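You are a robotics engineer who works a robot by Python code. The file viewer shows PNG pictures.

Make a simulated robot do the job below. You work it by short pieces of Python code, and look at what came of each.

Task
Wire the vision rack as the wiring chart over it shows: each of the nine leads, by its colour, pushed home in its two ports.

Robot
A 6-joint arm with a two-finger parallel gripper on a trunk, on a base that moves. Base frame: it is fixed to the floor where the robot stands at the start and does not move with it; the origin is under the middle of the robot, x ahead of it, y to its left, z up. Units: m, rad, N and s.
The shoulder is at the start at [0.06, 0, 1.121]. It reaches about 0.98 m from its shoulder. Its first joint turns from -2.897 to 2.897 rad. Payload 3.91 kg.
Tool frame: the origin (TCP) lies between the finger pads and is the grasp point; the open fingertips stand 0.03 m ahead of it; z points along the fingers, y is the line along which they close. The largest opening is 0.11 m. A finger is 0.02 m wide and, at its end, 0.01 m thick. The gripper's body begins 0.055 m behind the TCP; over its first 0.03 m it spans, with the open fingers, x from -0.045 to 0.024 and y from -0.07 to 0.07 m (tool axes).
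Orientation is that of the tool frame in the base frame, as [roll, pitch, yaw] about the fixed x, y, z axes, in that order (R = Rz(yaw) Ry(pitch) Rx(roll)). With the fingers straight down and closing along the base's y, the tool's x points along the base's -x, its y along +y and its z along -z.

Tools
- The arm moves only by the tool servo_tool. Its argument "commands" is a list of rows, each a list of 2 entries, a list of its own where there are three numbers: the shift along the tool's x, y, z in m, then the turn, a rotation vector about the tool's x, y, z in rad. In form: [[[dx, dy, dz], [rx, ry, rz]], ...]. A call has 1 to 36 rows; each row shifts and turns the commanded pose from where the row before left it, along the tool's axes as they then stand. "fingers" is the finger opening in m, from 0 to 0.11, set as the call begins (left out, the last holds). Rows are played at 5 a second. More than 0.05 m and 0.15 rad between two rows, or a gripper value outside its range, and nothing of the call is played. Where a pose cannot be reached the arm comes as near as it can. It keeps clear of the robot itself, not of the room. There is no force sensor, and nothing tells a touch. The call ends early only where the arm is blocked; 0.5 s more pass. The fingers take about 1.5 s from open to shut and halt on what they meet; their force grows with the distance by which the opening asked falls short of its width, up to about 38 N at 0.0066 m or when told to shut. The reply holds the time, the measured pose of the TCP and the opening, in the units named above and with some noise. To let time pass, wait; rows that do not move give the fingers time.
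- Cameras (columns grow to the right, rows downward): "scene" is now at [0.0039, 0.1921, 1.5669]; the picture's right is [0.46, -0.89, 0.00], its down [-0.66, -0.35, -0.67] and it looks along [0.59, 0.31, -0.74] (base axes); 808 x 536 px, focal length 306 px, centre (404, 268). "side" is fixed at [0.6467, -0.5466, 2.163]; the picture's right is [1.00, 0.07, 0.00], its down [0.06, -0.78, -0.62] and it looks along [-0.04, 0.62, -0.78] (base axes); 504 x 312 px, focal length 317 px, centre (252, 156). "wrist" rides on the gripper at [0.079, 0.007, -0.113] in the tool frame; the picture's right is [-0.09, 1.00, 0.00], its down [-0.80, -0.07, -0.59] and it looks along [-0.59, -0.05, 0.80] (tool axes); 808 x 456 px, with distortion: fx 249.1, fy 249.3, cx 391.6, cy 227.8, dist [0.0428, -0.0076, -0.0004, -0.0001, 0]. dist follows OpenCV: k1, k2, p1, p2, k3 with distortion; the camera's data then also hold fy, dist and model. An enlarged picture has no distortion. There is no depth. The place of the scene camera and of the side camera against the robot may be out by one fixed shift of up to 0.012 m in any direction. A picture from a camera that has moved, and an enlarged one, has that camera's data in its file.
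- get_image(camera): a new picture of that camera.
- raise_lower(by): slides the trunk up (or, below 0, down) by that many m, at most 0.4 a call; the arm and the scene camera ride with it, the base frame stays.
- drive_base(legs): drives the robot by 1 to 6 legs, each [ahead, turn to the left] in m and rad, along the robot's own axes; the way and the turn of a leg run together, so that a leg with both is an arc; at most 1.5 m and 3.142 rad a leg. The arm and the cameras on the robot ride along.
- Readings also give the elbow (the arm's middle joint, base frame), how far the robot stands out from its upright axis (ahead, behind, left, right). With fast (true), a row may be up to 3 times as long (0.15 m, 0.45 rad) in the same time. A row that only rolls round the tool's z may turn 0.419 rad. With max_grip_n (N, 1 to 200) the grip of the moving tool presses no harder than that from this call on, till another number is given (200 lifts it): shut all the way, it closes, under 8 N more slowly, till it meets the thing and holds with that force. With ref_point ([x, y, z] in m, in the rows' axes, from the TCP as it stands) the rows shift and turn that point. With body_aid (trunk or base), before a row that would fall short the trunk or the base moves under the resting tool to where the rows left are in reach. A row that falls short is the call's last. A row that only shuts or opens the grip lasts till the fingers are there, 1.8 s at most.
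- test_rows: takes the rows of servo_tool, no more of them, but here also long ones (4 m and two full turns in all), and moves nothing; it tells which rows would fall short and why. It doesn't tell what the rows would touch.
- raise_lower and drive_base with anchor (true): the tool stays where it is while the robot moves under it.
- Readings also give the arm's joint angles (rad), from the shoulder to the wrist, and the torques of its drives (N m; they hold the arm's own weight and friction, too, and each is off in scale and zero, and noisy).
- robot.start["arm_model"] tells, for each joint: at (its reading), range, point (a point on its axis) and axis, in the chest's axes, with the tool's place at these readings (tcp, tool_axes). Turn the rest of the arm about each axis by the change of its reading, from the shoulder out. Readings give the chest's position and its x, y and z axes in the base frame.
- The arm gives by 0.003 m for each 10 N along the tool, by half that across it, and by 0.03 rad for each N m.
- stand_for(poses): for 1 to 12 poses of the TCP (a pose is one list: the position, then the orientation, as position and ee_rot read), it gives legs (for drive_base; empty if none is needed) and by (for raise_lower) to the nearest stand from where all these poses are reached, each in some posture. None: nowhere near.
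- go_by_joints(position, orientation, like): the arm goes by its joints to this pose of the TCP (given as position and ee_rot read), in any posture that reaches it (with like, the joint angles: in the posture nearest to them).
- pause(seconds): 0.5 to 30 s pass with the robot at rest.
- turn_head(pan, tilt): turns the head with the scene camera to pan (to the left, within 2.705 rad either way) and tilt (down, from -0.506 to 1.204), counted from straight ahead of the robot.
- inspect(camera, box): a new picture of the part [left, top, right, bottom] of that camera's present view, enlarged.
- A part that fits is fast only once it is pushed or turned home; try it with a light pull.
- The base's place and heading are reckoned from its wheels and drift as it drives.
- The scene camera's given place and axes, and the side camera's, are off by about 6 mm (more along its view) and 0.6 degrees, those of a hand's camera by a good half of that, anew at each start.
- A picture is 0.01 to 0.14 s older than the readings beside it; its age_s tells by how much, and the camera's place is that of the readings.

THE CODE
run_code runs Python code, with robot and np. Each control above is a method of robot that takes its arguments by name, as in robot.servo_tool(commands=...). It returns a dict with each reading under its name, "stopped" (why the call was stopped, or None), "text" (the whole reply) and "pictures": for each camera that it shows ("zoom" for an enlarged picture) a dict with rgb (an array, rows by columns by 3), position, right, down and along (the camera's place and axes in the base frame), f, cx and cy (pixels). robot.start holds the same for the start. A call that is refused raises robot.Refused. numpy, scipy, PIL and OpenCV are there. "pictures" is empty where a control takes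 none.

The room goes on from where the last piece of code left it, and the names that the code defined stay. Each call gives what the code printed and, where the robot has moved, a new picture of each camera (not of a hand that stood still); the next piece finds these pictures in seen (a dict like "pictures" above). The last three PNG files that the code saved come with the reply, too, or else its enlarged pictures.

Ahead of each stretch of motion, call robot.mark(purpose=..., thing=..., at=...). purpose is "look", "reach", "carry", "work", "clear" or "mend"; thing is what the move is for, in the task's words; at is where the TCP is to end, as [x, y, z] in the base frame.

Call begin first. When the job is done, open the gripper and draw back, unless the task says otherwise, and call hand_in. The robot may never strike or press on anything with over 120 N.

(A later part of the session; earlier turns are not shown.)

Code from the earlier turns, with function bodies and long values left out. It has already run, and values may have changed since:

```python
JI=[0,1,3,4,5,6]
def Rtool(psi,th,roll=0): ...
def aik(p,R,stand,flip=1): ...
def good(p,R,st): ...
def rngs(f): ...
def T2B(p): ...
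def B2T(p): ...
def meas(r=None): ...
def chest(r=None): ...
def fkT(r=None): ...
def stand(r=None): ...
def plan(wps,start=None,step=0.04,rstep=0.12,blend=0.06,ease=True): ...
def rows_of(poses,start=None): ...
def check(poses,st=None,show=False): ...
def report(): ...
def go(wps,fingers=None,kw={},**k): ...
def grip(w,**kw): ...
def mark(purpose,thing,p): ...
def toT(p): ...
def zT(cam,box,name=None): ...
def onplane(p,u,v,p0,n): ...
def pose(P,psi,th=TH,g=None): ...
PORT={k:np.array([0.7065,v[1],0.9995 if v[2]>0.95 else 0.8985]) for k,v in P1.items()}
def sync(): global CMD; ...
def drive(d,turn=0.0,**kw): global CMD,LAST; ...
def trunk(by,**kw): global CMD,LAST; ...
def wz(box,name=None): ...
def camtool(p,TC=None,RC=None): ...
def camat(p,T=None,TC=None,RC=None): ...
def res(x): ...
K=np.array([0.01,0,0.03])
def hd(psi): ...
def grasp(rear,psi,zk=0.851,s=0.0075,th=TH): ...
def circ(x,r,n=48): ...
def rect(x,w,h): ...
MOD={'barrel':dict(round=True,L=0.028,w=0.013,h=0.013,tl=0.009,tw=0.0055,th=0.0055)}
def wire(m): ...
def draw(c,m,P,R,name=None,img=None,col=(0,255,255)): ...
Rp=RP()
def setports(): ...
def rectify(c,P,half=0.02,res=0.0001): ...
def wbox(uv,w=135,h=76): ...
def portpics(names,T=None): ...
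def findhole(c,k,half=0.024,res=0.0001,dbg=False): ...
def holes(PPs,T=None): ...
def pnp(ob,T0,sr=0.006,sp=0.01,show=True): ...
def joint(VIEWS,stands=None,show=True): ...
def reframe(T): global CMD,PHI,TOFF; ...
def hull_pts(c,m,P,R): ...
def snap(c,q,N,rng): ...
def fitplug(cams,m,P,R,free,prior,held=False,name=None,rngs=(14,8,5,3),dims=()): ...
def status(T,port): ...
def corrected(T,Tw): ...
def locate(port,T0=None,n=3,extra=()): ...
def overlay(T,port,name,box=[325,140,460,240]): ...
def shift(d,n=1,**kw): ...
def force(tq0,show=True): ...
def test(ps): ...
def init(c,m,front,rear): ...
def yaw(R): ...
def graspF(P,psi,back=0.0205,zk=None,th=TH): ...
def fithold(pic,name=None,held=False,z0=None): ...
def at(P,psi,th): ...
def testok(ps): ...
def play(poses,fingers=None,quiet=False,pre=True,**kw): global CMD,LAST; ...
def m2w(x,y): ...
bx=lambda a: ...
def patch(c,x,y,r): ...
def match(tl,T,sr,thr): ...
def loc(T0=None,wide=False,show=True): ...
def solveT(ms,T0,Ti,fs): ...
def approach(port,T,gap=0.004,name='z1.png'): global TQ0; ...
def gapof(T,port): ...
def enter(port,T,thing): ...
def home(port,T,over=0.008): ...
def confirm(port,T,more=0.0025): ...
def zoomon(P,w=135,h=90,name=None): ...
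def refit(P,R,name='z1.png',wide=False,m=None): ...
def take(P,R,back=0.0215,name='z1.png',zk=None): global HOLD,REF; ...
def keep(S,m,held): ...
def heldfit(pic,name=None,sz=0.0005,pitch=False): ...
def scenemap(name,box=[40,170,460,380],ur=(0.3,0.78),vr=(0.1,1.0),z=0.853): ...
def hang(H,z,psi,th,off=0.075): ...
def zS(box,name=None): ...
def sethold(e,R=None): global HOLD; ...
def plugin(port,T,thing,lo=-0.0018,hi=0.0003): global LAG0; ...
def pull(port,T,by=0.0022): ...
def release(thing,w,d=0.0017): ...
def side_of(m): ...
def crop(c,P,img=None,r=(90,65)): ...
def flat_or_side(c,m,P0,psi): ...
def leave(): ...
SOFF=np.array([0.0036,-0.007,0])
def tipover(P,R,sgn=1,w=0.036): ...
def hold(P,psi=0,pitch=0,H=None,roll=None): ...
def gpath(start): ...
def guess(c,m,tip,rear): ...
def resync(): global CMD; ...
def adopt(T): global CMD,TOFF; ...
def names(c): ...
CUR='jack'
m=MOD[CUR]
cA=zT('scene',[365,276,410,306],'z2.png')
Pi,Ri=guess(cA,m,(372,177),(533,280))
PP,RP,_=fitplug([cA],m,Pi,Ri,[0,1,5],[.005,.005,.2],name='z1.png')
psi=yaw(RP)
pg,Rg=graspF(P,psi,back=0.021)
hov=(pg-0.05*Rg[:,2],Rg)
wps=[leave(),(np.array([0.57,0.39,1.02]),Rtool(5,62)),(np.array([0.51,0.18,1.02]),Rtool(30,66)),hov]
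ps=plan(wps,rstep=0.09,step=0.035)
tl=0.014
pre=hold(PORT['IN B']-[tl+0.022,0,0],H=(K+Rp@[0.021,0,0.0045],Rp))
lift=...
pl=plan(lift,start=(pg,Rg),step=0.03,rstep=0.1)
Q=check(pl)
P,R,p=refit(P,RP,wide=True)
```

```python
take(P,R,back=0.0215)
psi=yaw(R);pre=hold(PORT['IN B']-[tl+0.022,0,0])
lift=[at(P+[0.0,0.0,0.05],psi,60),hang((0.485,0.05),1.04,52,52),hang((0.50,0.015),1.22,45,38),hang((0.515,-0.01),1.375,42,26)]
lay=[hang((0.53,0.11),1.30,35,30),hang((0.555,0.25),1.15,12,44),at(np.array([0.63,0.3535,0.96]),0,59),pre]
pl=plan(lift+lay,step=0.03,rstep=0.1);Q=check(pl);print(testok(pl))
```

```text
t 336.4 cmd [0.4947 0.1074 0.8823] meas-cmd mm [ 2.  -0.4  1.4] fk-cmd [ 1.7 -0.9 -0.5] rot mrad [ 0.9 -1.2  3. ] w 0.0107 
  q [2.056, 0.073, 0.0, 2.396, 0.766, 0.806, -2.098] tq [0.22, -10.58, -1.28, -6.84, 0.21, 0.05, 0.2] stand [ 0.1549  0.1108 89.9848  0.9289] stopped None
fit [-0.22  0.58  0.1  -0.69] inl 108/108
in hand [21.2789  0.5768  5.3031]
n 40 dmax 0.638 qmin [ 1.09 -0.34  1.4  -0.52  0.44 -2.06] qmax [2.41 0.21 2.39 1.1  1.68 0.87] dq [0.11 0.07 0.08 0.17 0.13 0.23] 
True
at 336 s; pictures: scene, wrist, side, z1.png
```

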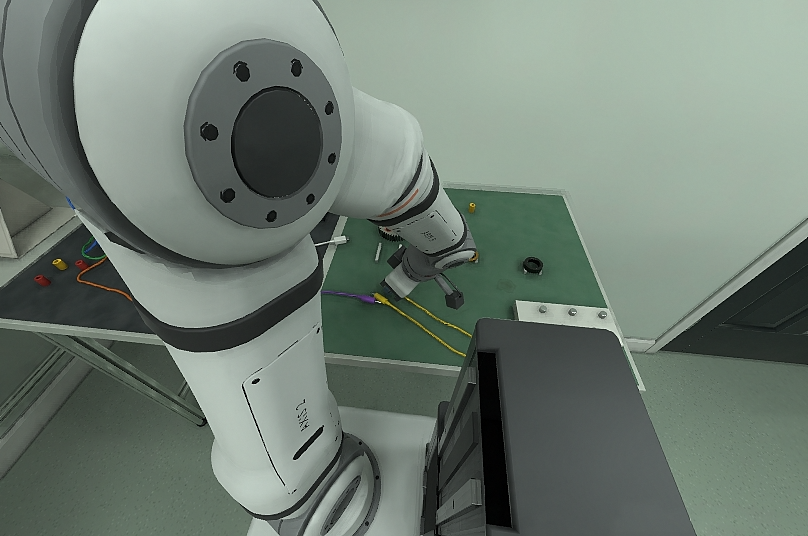

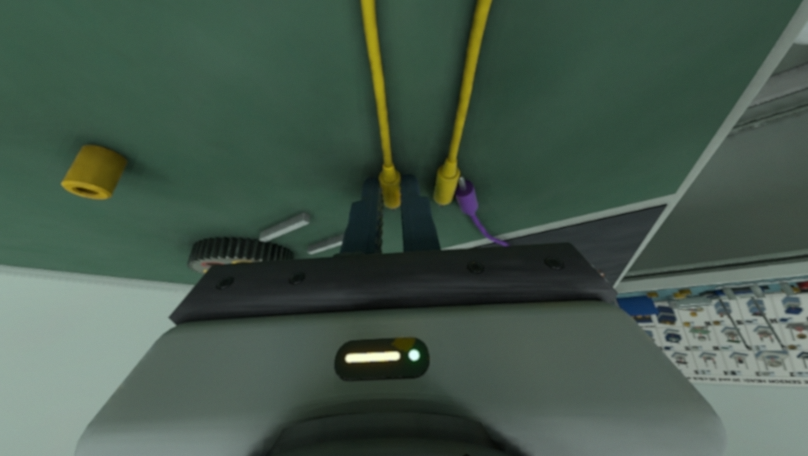

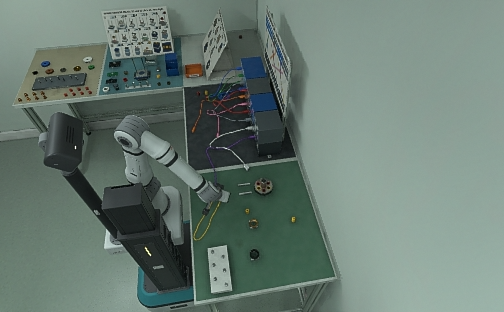

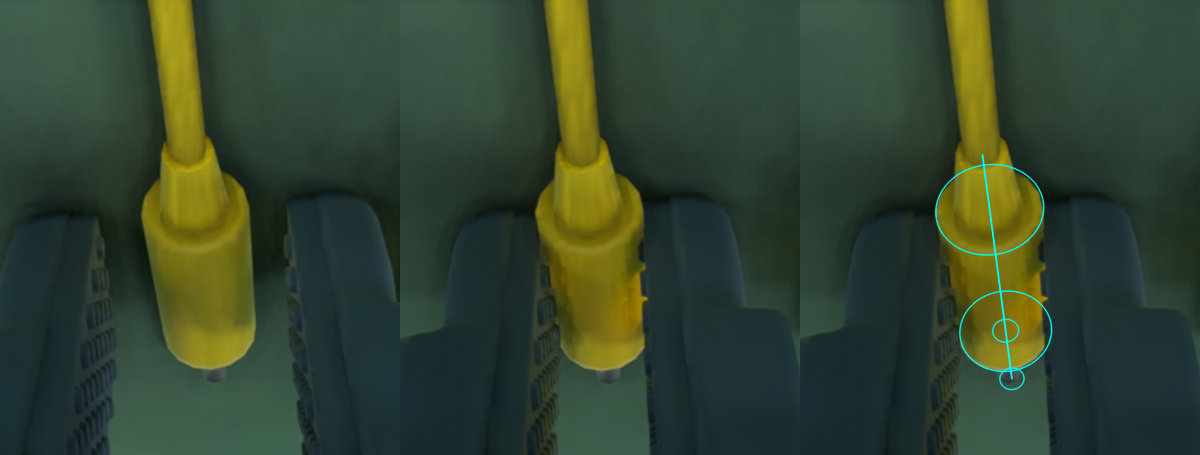

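```python
mark('carry','yellow lead, plug to IN B',pre[0])
go(lift,step=0.03,rstep=0.1)
c2=zS([185,160,290,250],'z1.png')
```

```text
t 340.6 cmd [0.5335 0.0067 1.3808] meas-cmd mm [ 1.5 -0.5 -0. ] fk-cmd [ 2.6 -1.3 -0.7] rot mrad [-0.5  6.3  3. ] w 0.0109 
  q [2.438, -0.01, 0.0, 1.293, 1.138, 1.724, -1.321] tq [0.55, -9.82, -1.38, -8.64, 1.01, -0.34, 0.11] stand [ 0.155   0.1105 89.9848  0.9289] stopped None
at 341 s; pictures: scene, wrist, side, z1.png
```

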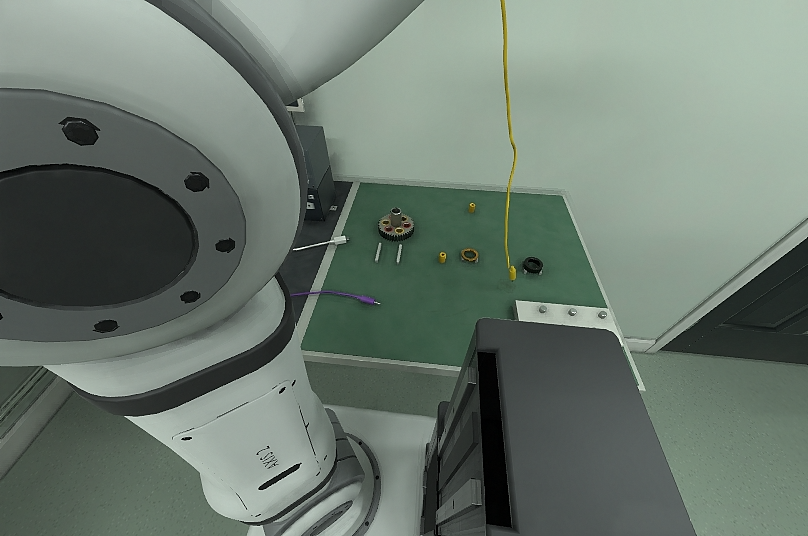

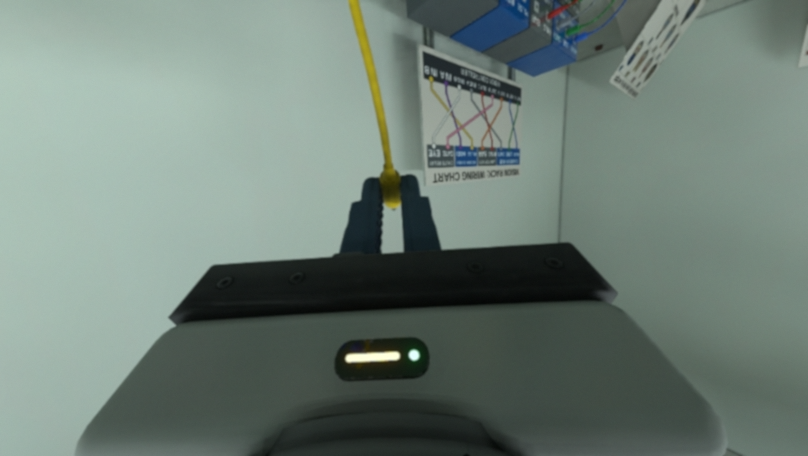

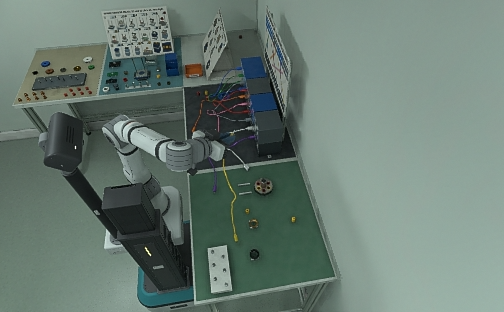

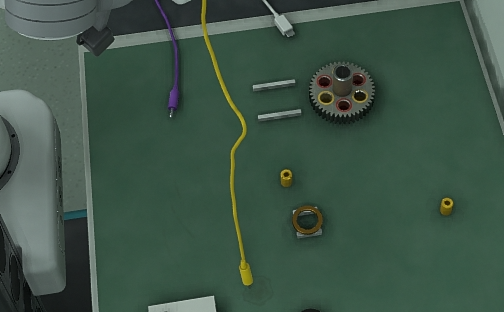

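```python
c1=zT('scene',[380,220,560,340],'z1.png');c2=zS([195,185,275,260],'z2.png')
```

```text
at 345 s; pictures: z1.png, z2.png
```

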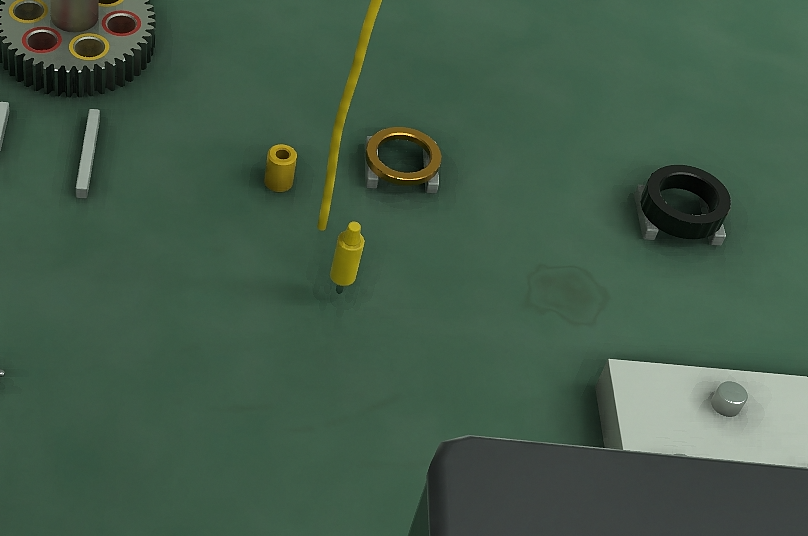

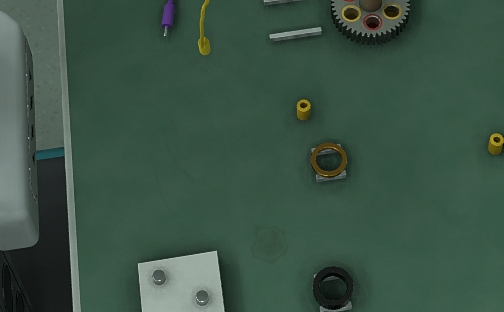

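```python
go([hang((0.51,0.0),1.345,41,27)],step=0.006)
c1=zT('scene',[350,220,560,360],'z1.png')
```

```text
t 350.0 cmd [0.5294 0.0169 1.3515] meas-cmd mm [ 1.9 -1.3 -0.4] fk-cmd [ 1.8 -1.  -0. ] rot mrad [3.9 2.8 0.2] w 0.0109 
  q [2.426, -0.07, 0.0, 1.431, 1.108, 1.667, -1.381] tq [0.02, -8.28, -1.08, -8.9, 0.92, -0.36, 0.22] stand [ 0.1549  0.1108 89.9848  0.9289] stopped None
at 350 s; pictures: scene, wrist, side, z1.png
```

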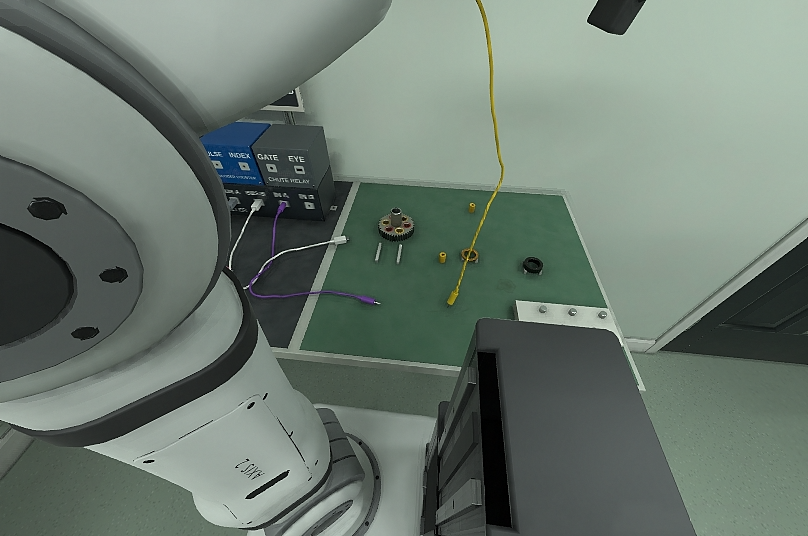

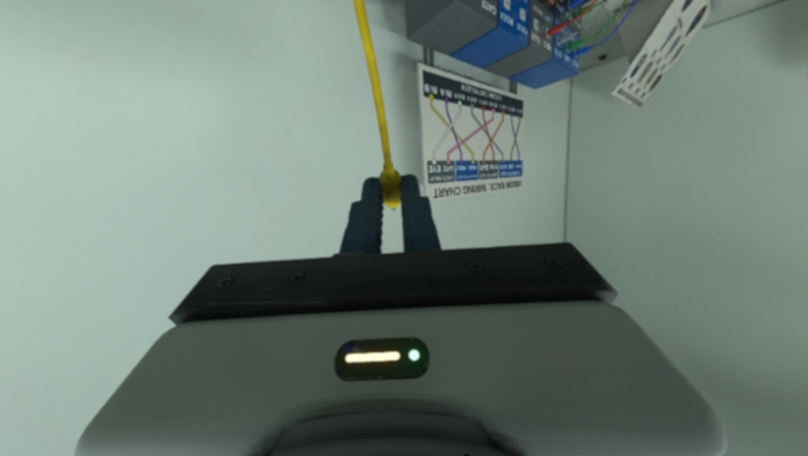

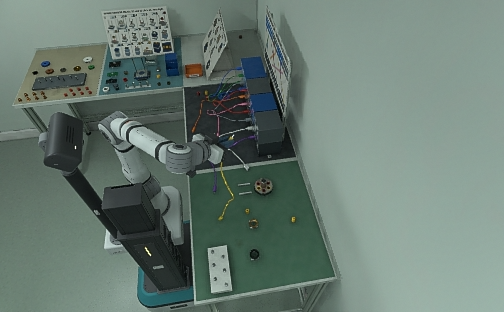

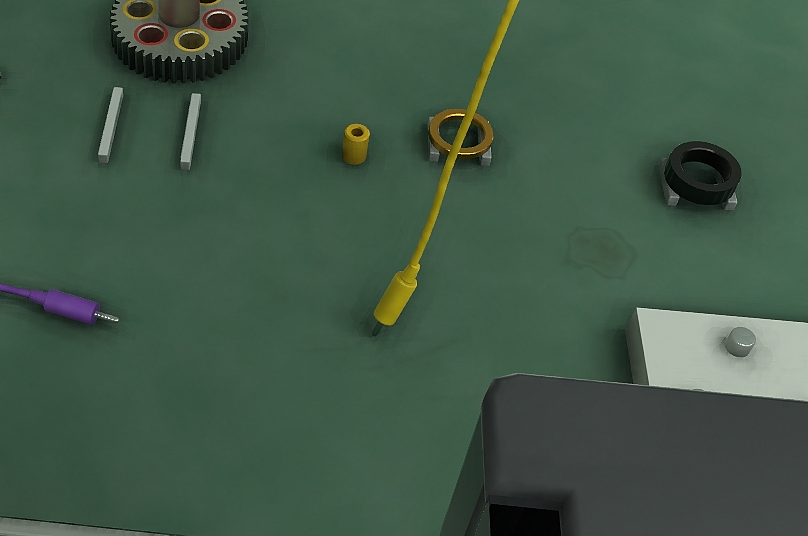

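```python
lay=[hang((0.515,0.13),1.315,32,29),hang((0.54,0.26),1.17,10,43),hang((0.56,0.33),1.03,0,55),at(np.array([0.64,0.3535,0.935]),0,60),pre]
ps=plan(lay,step=0.03,rstep=0.1);Q=check(ps)
play(ps)
T=loc(wide=True);status(T,'IN B');a1=overlay(T,'IN B','z1.png')
heldfit(a1,'z2.png');heldfit(a1,sz=0.003);heldfit(a1,sz=0.003,pitch=True);
```

```text
n 23 dmax 0.622 qmin [ 1.1  -0.39  1.47 -0.52  0.44 -1.37] qmax [2.41 0.21 2.09 1.1  1.63 0.87] dq [0.12 0.06 0.07 0.19 0.12 0.23] 
t 355.8 cmd [0.6429 0.3535 0.9257] meas-cmd mm [ 1.3  0.2 -0.7] fk-cmd [ 2.1  0.7 -1. ] rot mrad [-0.5  0.6  2.1] w 0.0109 
  q [1.129, 0.213, 0.0, 2.058, -0.52, 0.443, 0.862] tq [0.16, -14.87, -0.75, -8.65, -0.44, -0.6, 0.22] stand [ 0.155   0.111  89.9848  0.9289] stopped None
loc n 58 inl 54 med 0.03 mm T-CMD mm [0.29 0.53 0.01] mrad [-0.3  5.  -1.4]
IN B tip-port mm [-21.84   0.47  -0.2 ] face gap 35.84 roll,pitch,yaw deg [-0.02  0.29 -0.08]
fit [-0.16 -0.14 -0.01] inl 50/52
held fit [21.1213 -0.1434  5.2927] HOLD [21.2789  0.      5.3031]
fit [-0.23 -0.14  0.05] inl 50/52
held fit [21.0502 -0.1396  5.3541] HOLD [21.2789  0.      5.3031]
fit [  0.62  -0.19  -0.37 -11.77] inl 48/50
held fit [21.8995 -0.1857  4.9286] HOLD [21.2789  0.      5.3031]
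at 356 s; pictures: scene, wrist, side, z1.png, z2.png
```

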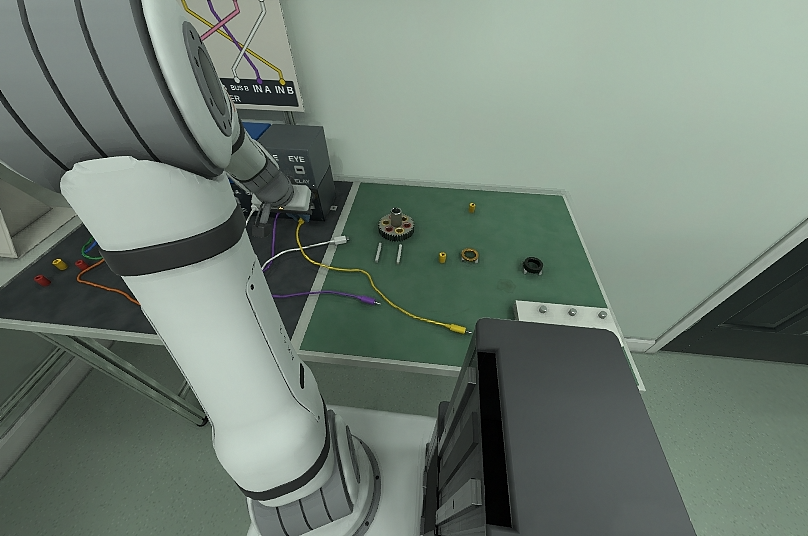

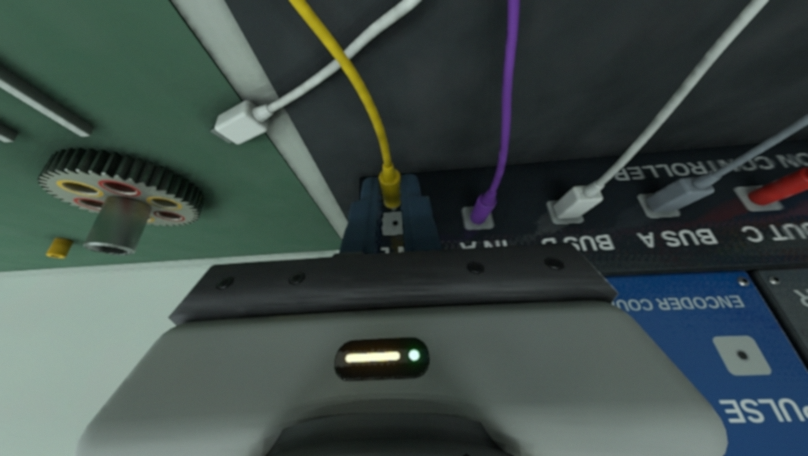

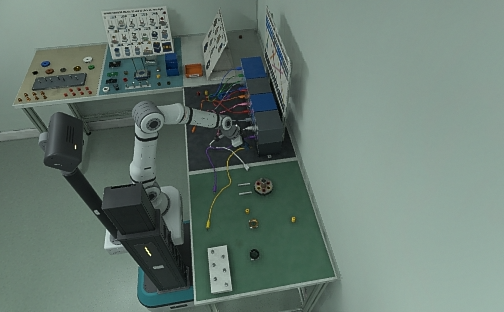

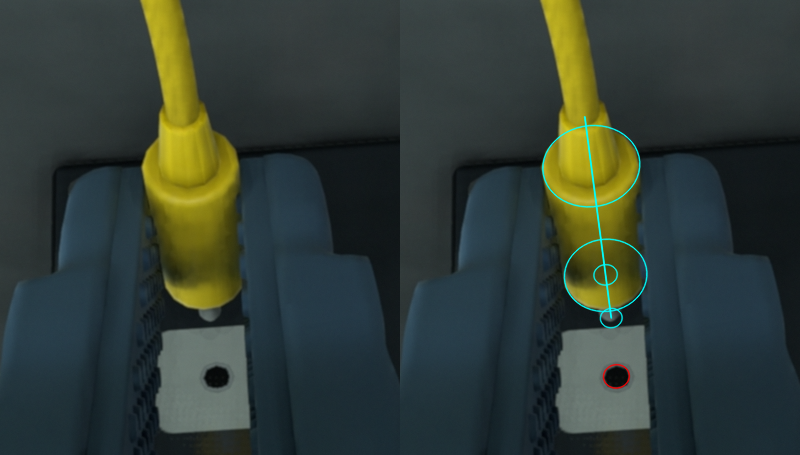

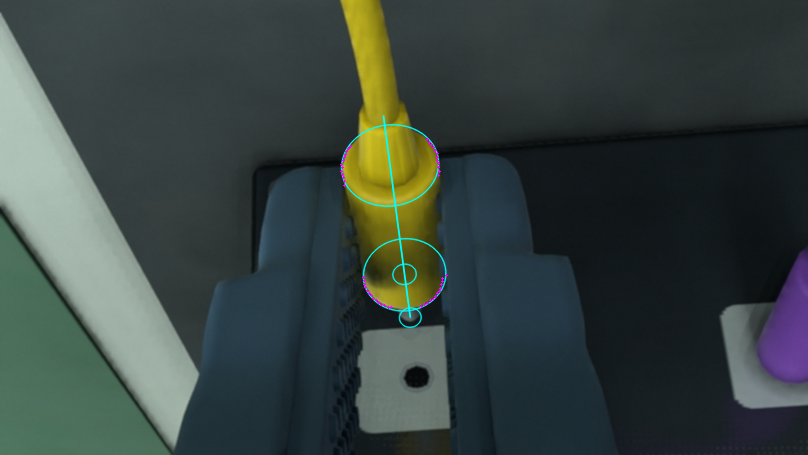

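```python
adopt(T); sethold([0.0212,-0.00015,0.00525]); T,ok=plugin('IN B',T,'yellow lead, plug into IN B'); print(ok)
```

```text
loc n 54 inl 52 med 0.03 mm T-CMD mm [-0.58 -0.05  0.39] mrad [ 0.4  0.9 -2.3]
IN B tip-port mm [-4.49 -0.    0.53] face gap 18.49 roll,pitch,yaw deg [-0.   -0.19  0.06]
loc n 52 inl 50 med 0.03 mm T-CMD mm [-1.62 -0.27  0.53] mrad [ 3.1 -3.   1.4]
IN B tip-port mm [3.56 0.   0.31] face gap 10.44 roll,pitch,yaw deg [ 0.16 -0.23  0.22]
force on plug N [ 2.1 -2.9 -1.3]
loc n 44 inl 44 med 0.03 mm T-CMD mm [-9.21 -0.12  1.15] mrad [ 1.1 14.  -0. ]
IN B tip-port mm [14.43  0.04  0.22] face gap -0.43 roll,pitch,yaw deg [0.04 0.75 0.13]
force on plug N [23.  -4.4 -0.7]
lag 0.008628514688542088
IN B tip-port mm [14.37  0.04  0.34] face gap -0.37 roll,pitch,yaw deg [ 0.14 -0.12  0.09]
force on plug N [-3.5 -1.8 -0.5]
came out by 0.06 mm
True
at 360 s; pictures: scene, wrist, side, z3.png
```

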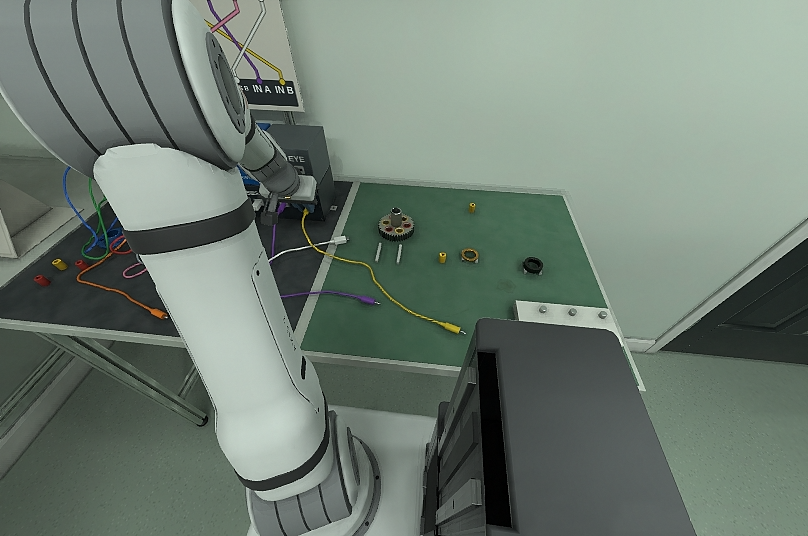

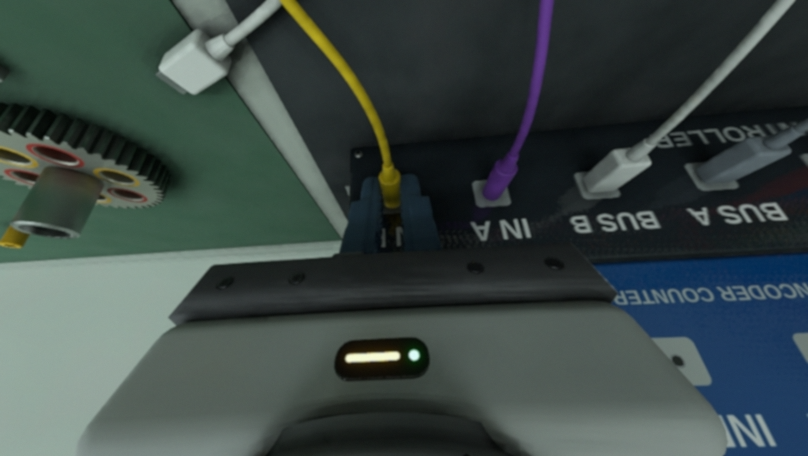

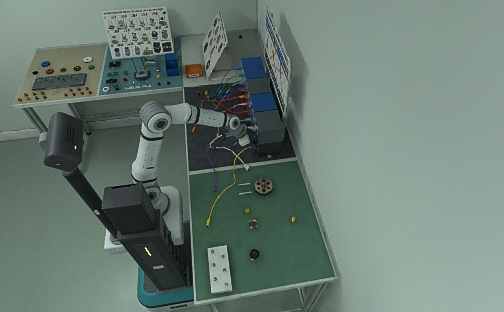

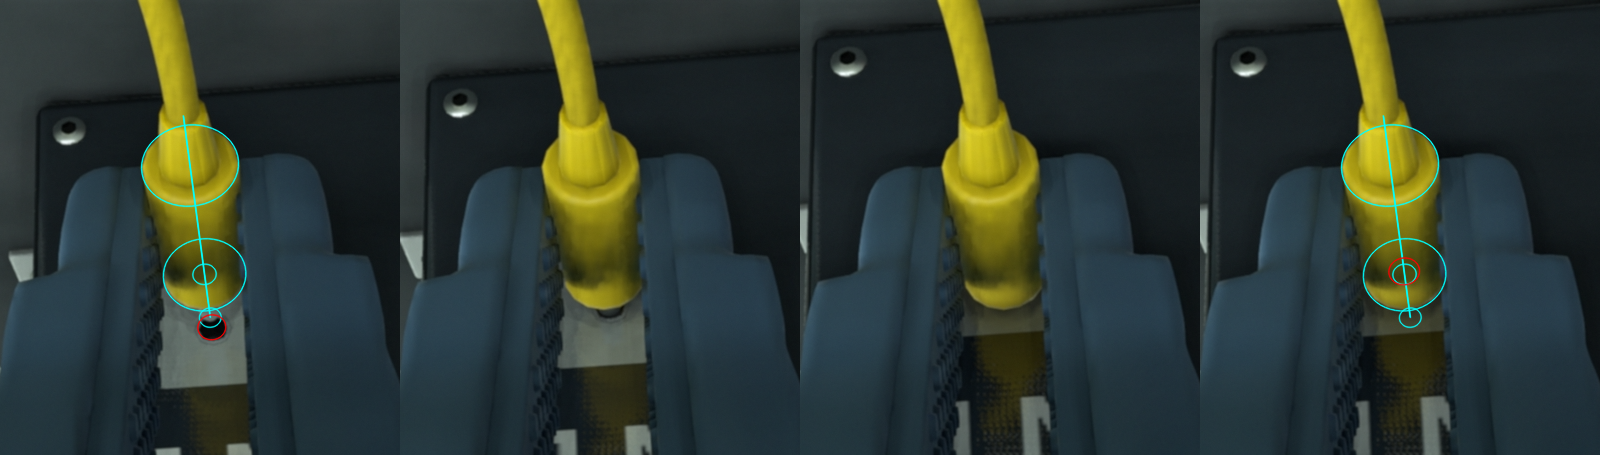

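```python
release('yellow lead, plug in IN B',0.024)
cW=zT('scene',[320,226,362,254],'z1.png')
cY=zT('scene',[430,312,475,342],'z2.png')
cP=zT('scene',[345,285,390,315],'z3.png')
```

```text
at 361 s; pictures: scene, wrist, side, z1.png, z2.png, z3.png
```

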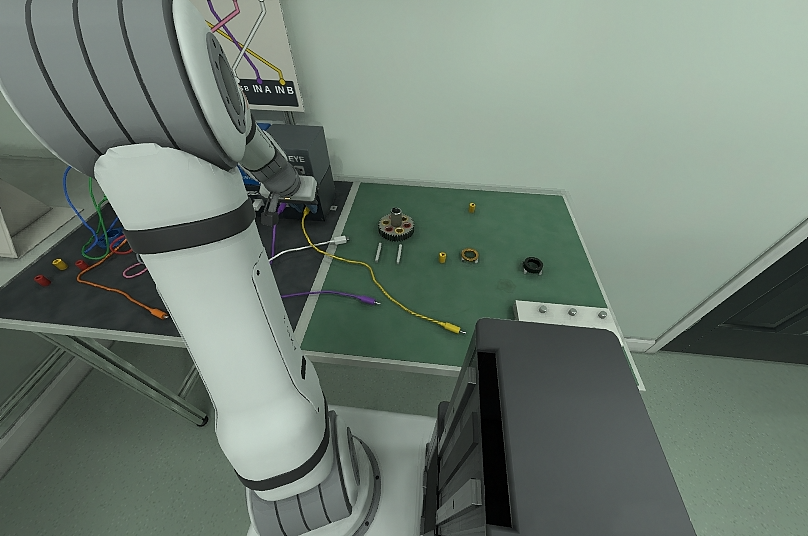

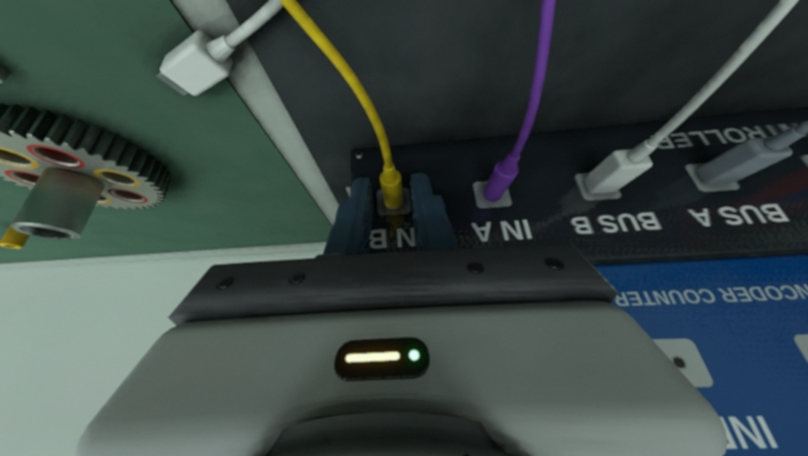

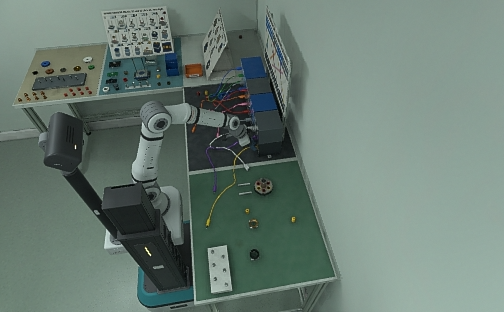

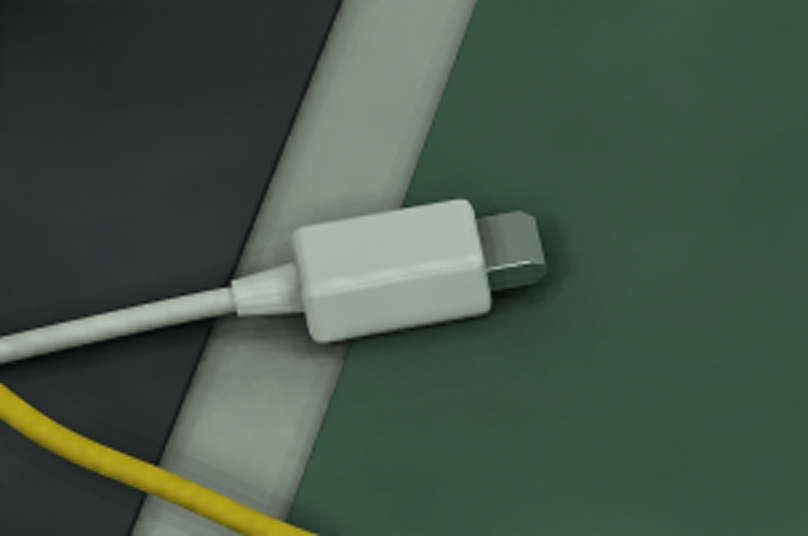

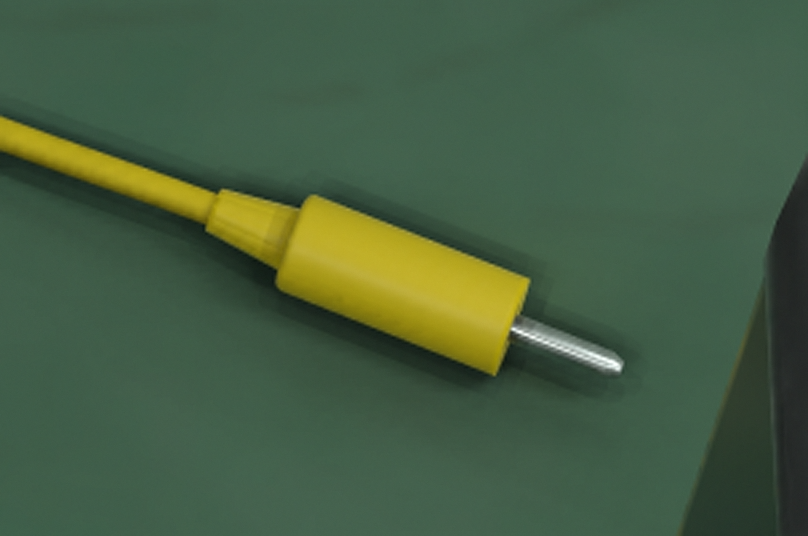

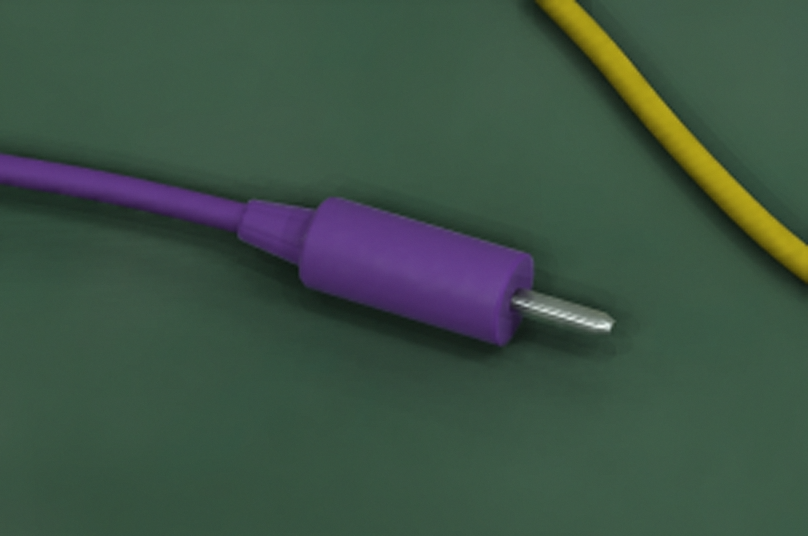

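```python
FW=fitplug([cW],MOD['usb'],*init(cW,MOD['usb'],(478,228),(300,258)),[0,1,5],[.005,.005,.2],name='z1.png')[:2]
FY=fitplug([cY],MOD['jack'],*guess(cY,MOD['jack'],(513,327),(298,242)),[0,1,5],[.005,.005,.2])[:2]
FP=fitplug([cP],MOD['jack'],*guess(cP,MOD['jack'],(517,300),(318,242)),[0,1,5],[.005,.005,.2])[:2]
for F_ in (FW,FY,FP): print(F_[0]+SOFF,yaw(F_[1]))
pg,Rg=graspF(FW[0]+SOFF,yaw(FW[1]),back=0.022)
for q_ in [(0.024,0.07,-0.055),(-0.045,0.07,-0.055),(0.024,0.07,-0.085),(0.024,0.075,-0.11),(-0.045,0.075,-0.11),(0.079,0.03,-0.113),(0.095,0.03,-0.113),(0,0.045,-0.205)]:
    print(q_,pg+Rg@q_)
for F_ in (FW,FY,FP):
    print(np.round(aik(*graspF(F_[0]+SOFF,yaw(F_[1])),stand())[0][JI],2))
zT('scene',[245,150,335,235],'z2.png');zS([210,115,275,175],'z3.png');
```

```text
fit [-0.52  0.75 18.56] inl 106/126
fit [-0.34 -0.04  1.34] inl 133/140
fit [-0.09  0.01 -7.78] inl 135/139
[0.6382 0.2498 0.8564] -67.65603771989203
[ 0.4113 -0.0308  0.8566] -108.43055095705856
[0.4583 0.1436 0.8566] -102.76686079976409
(0.024, 0.07, -0.055) [0.6738 0.3473 0.9179]
(-0.045, 0.07, -0.055) [0.6965 0.292  0.9524]
(0.024, 0.07, -0.085) [0.6681 0.3611 0.9439]
(0.024, 0.075, -0.11) [0.668  0.3746 0.9655]
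(-0.045, 0.075, -0.11) [0.6907 0.3193 1.    ]
(0.079, 0.03, -0.113) [0.6077 0.4029 0.9406]
(0.095, 0.03, -0.113) [0.6024 0.4158 0.9326]
(0, 0.045, -0.205) [0.6301 0.3879 1.0598]
[ 1.15  0.38  1.95 -0.66  0.95  2.04]
[ 1.83  0.04  2.44 -0.73  0.84  2.18]
[ 1.29  0.12  2.34 -0.54  1.03  2.44]
at 361 s; pictures: z1.png, z2.png, z3.png
```

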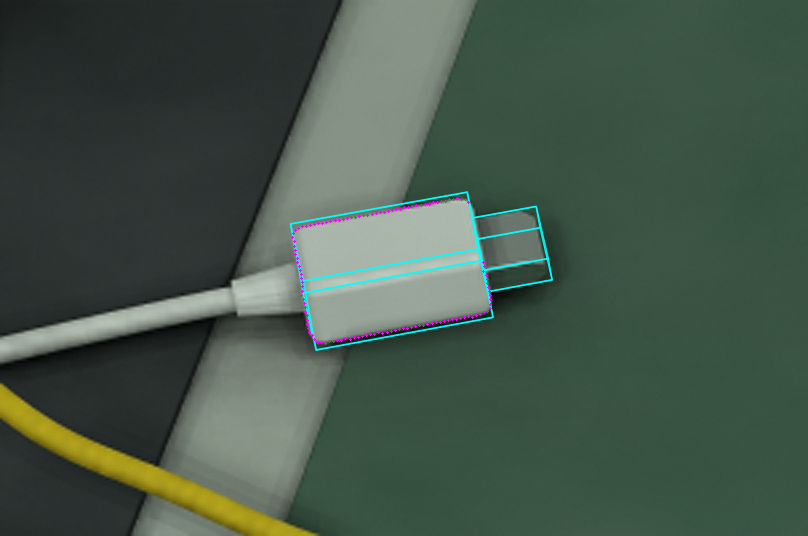

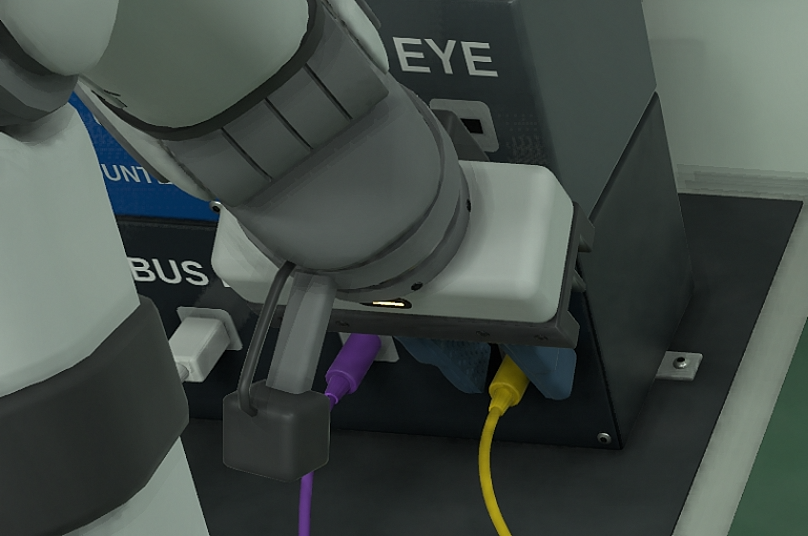

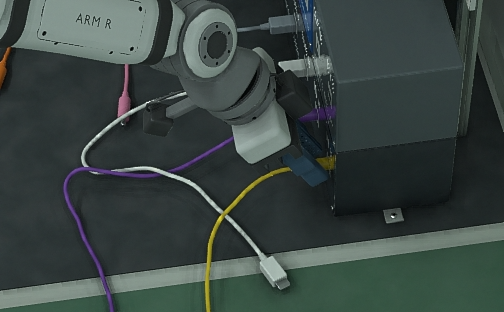

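```python
CUR='usb';m=MOD[CUR]
P=FW[0]+SOFF;psi=yaw(FW[1]);pg,Rg=graspF(P,psi,back=0.022);hov=(pg-0.055*Rg[:,2],Rg)
wps=[leave(),(np.array([0.615,0.33,0.975]),Rtool(-38,60)),hov]
ps=plan(wps,rstep=0.1,step=0.03);Q=check(ps)
mark('reach','white lead, second plug',pg)
play(ps,0.026);resync()
P,R,p=refit(P,FW[1],wide=True)
zT('scene',[255,150,375,270],'z2.png');
```

```text
n 16 dmax 0.512 qmin [ 1.05  0.16  1.89 -0.64  0.47  0.76] qmax [ 1.16  0.32  2.   -0.44  1.07  2.  ] dq [0.02 0.05 0.02 0.06 0.06 0.14] 
t 364.2 cmd [0.617  0.3014 0.9299] meas-cmd mm [-0.4  1.   1. ] fk-cmd [-1.2  0.7 -0.4] rot mrad [ 1.1 -3.8 -2.7] w 0.026 
  q [1.082, 0.318, 0.0, 1.895, -0.604, 1.07, 2.005] tq [-0.55, -15.87, -1.37, -8.09, -0.49, 0.05, 0.22] stand [ 0.1527  0.1118 89.9848  0.9301] stopped None
fit [ 1.11  2.39 -9.81] inl 100/100
[0.6408 0.2497 0.8564] -68.21806626276467
at 364 s; pictures: scene, wrist, side, z1.png, z2.png
```

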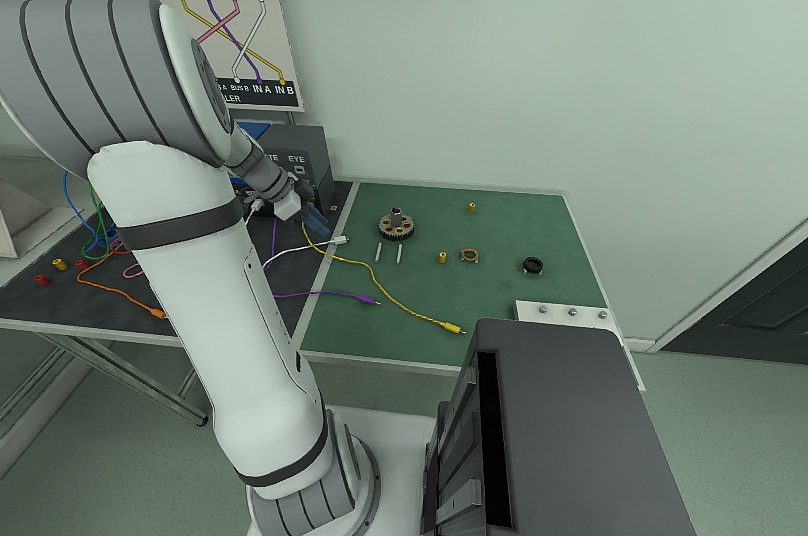

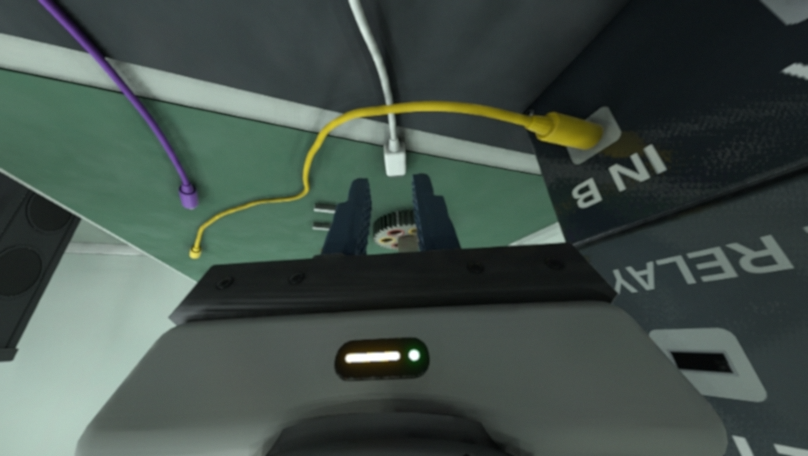

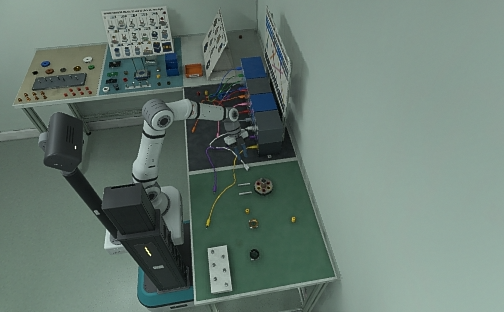

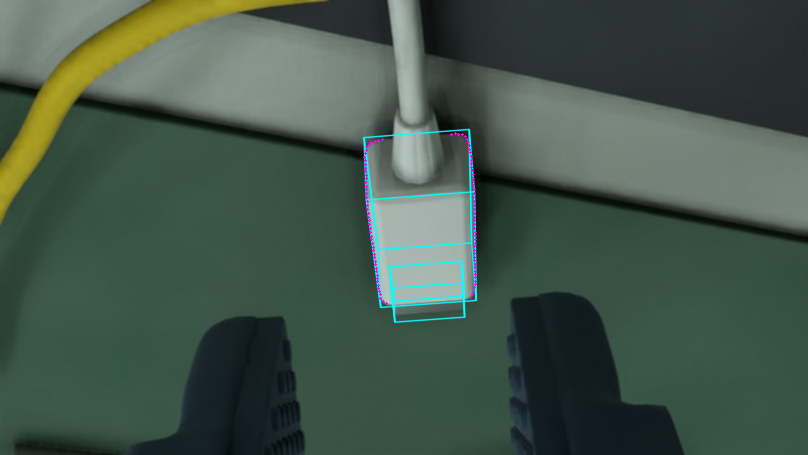

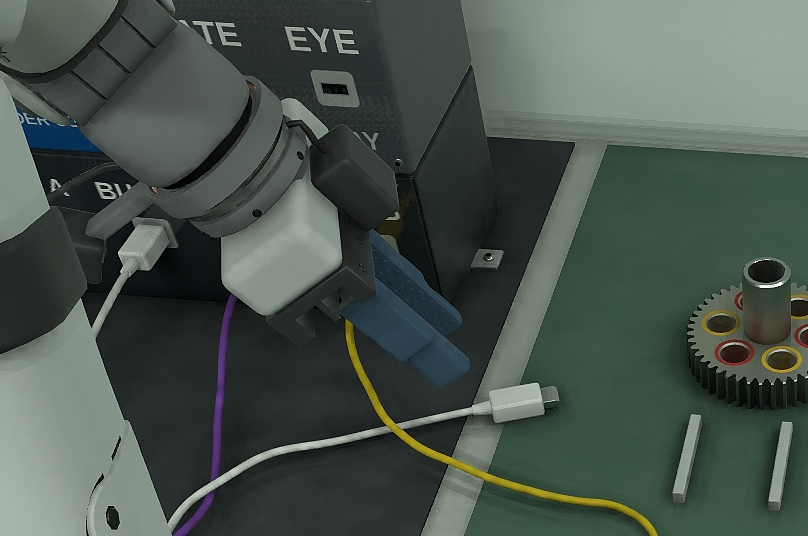

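```python
take(P,R,back=0.022)
```

```text
t 366.3 cmd [0.6303 0.276  0.8823] meas-cmd mm [-0.2 -1.4  0.4] fk-cmd [ 0.  -0.5  0.5] rot mrad [-3.6 -2.9 -0.4] w 0.0148 
  q [1.145, 0.389, 0.0, 1.936, -0.66, 0.956, 2.044] tq [0.04, -17.18, -1.18, -7.47, -0.63, -0.11, 0.19] stand [ 0.1527  0.1118 89.9848  0.9301] stopped None
fit [-0.5  -0.01 -0.27  0.76] inl 98/99
in hand [21.4991 -0.0123  4.727 ]
at 366 s; pictures: scene, wrist, side, z1.png
```

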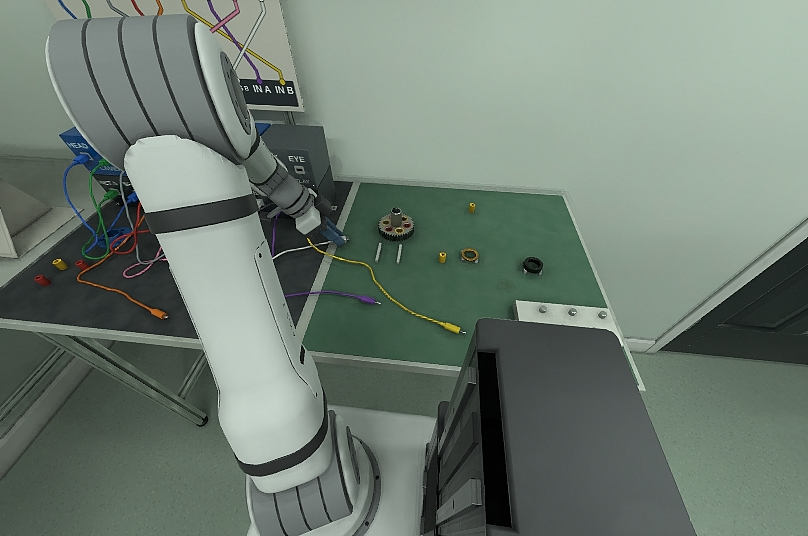

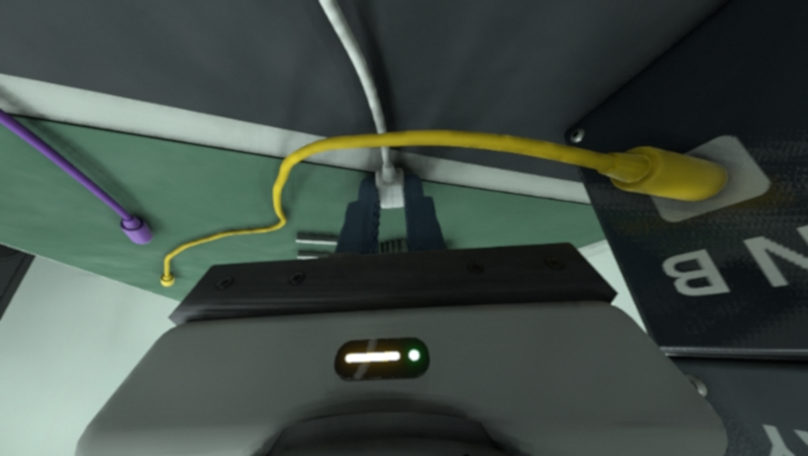

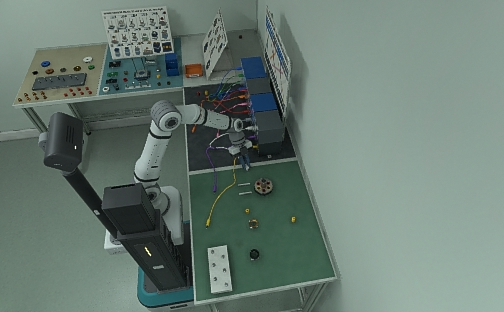

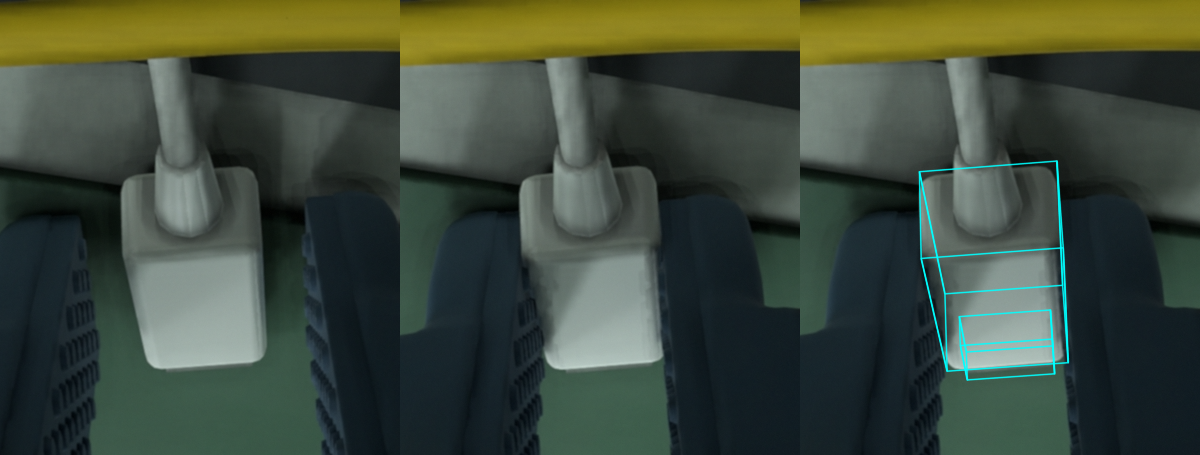

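```python
psi=yaw(R);tl=MOD[CUR]['tl'];pre=hold(PORT['EYE']-[tl+0.022,0,0])
mark('carry','white lead, plug to EYE',pre[0])
wps=[at(np.array([0.634,0.252,0.905]),psi+3,60),at(np.array([0.636,0.28,0.99]),-35,60),at(np.array([0.655,0.345,1.003]),-4,60),pre]
ps=plan(wps,rstep=0.1,step=0.03);Q=check(ps);play(ps)
T=loc(wide=True);status(T,'EYE');a1=overlay(T,'EYE','z1.png')
heldfit(a1,'z2.png');heldfit(a1,sz=0.003);heldfit(a1,sz=0.003,pitch=True);
```

```text
n 15 dmax 0.511 qmin [ 1.11  0.06  1.9  -0.65  0.69  0.65] qmax [ 1.14  0.37  1.96 -0.34  1.01  2.02] dq [0.01 0.05 0.02 0.05 0.04 0.13] 
t 369.9 cmd [0.6467 0.3535 1.0263] meas-cmd mm [ 1.9 -2.6  0.1] fk-cmd [ 0.9 -1.4  0.8] rot mrad [ 2.3  2.6 -4.4] w 0.0148 
  q [1.14, 0.105, 0.0, 1.894, -0.333, 0.688, 0.646] tq [-0.12, -13.7, -1.06, -9.35, -0.43, -0.74, 0.24] stand [ 0.1528  0.1118 89.9848  0.9301] stopped None
loc n 86 inl 82 med 0.04 mm T-CMD mm [ 0.8  -1.78  0.22] mrad [ 3.6  6.  -6.8]
EYE tip-port mm [-21.36  -1.94  -0.  ] face gap 31.35 roll,pitch,yaw deg [ 0.21  0.35 -0.39]
fit [ 0.2  -0.15 -0.2 ] inl 51/57
held fit [21.7039 -0.153   4.525 ] HOLD [21.4991  0.      4.727 ]
fit [ 0.31 -0.16 -0.3 ] inl 53/57
held fit [21.8061 -0.1582  4.429 ] HOLD [21.4991  0.      4.727 ]
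fit [  0.73  -0.19  -0.15 -23.67] inl 54/57
held fit [22.2326 -0.1895  4.5809] HOLD [21.4991  0.      4.727 ]
at 370 s; pictures: scene, wrist, side, z1.png, z2.png
```

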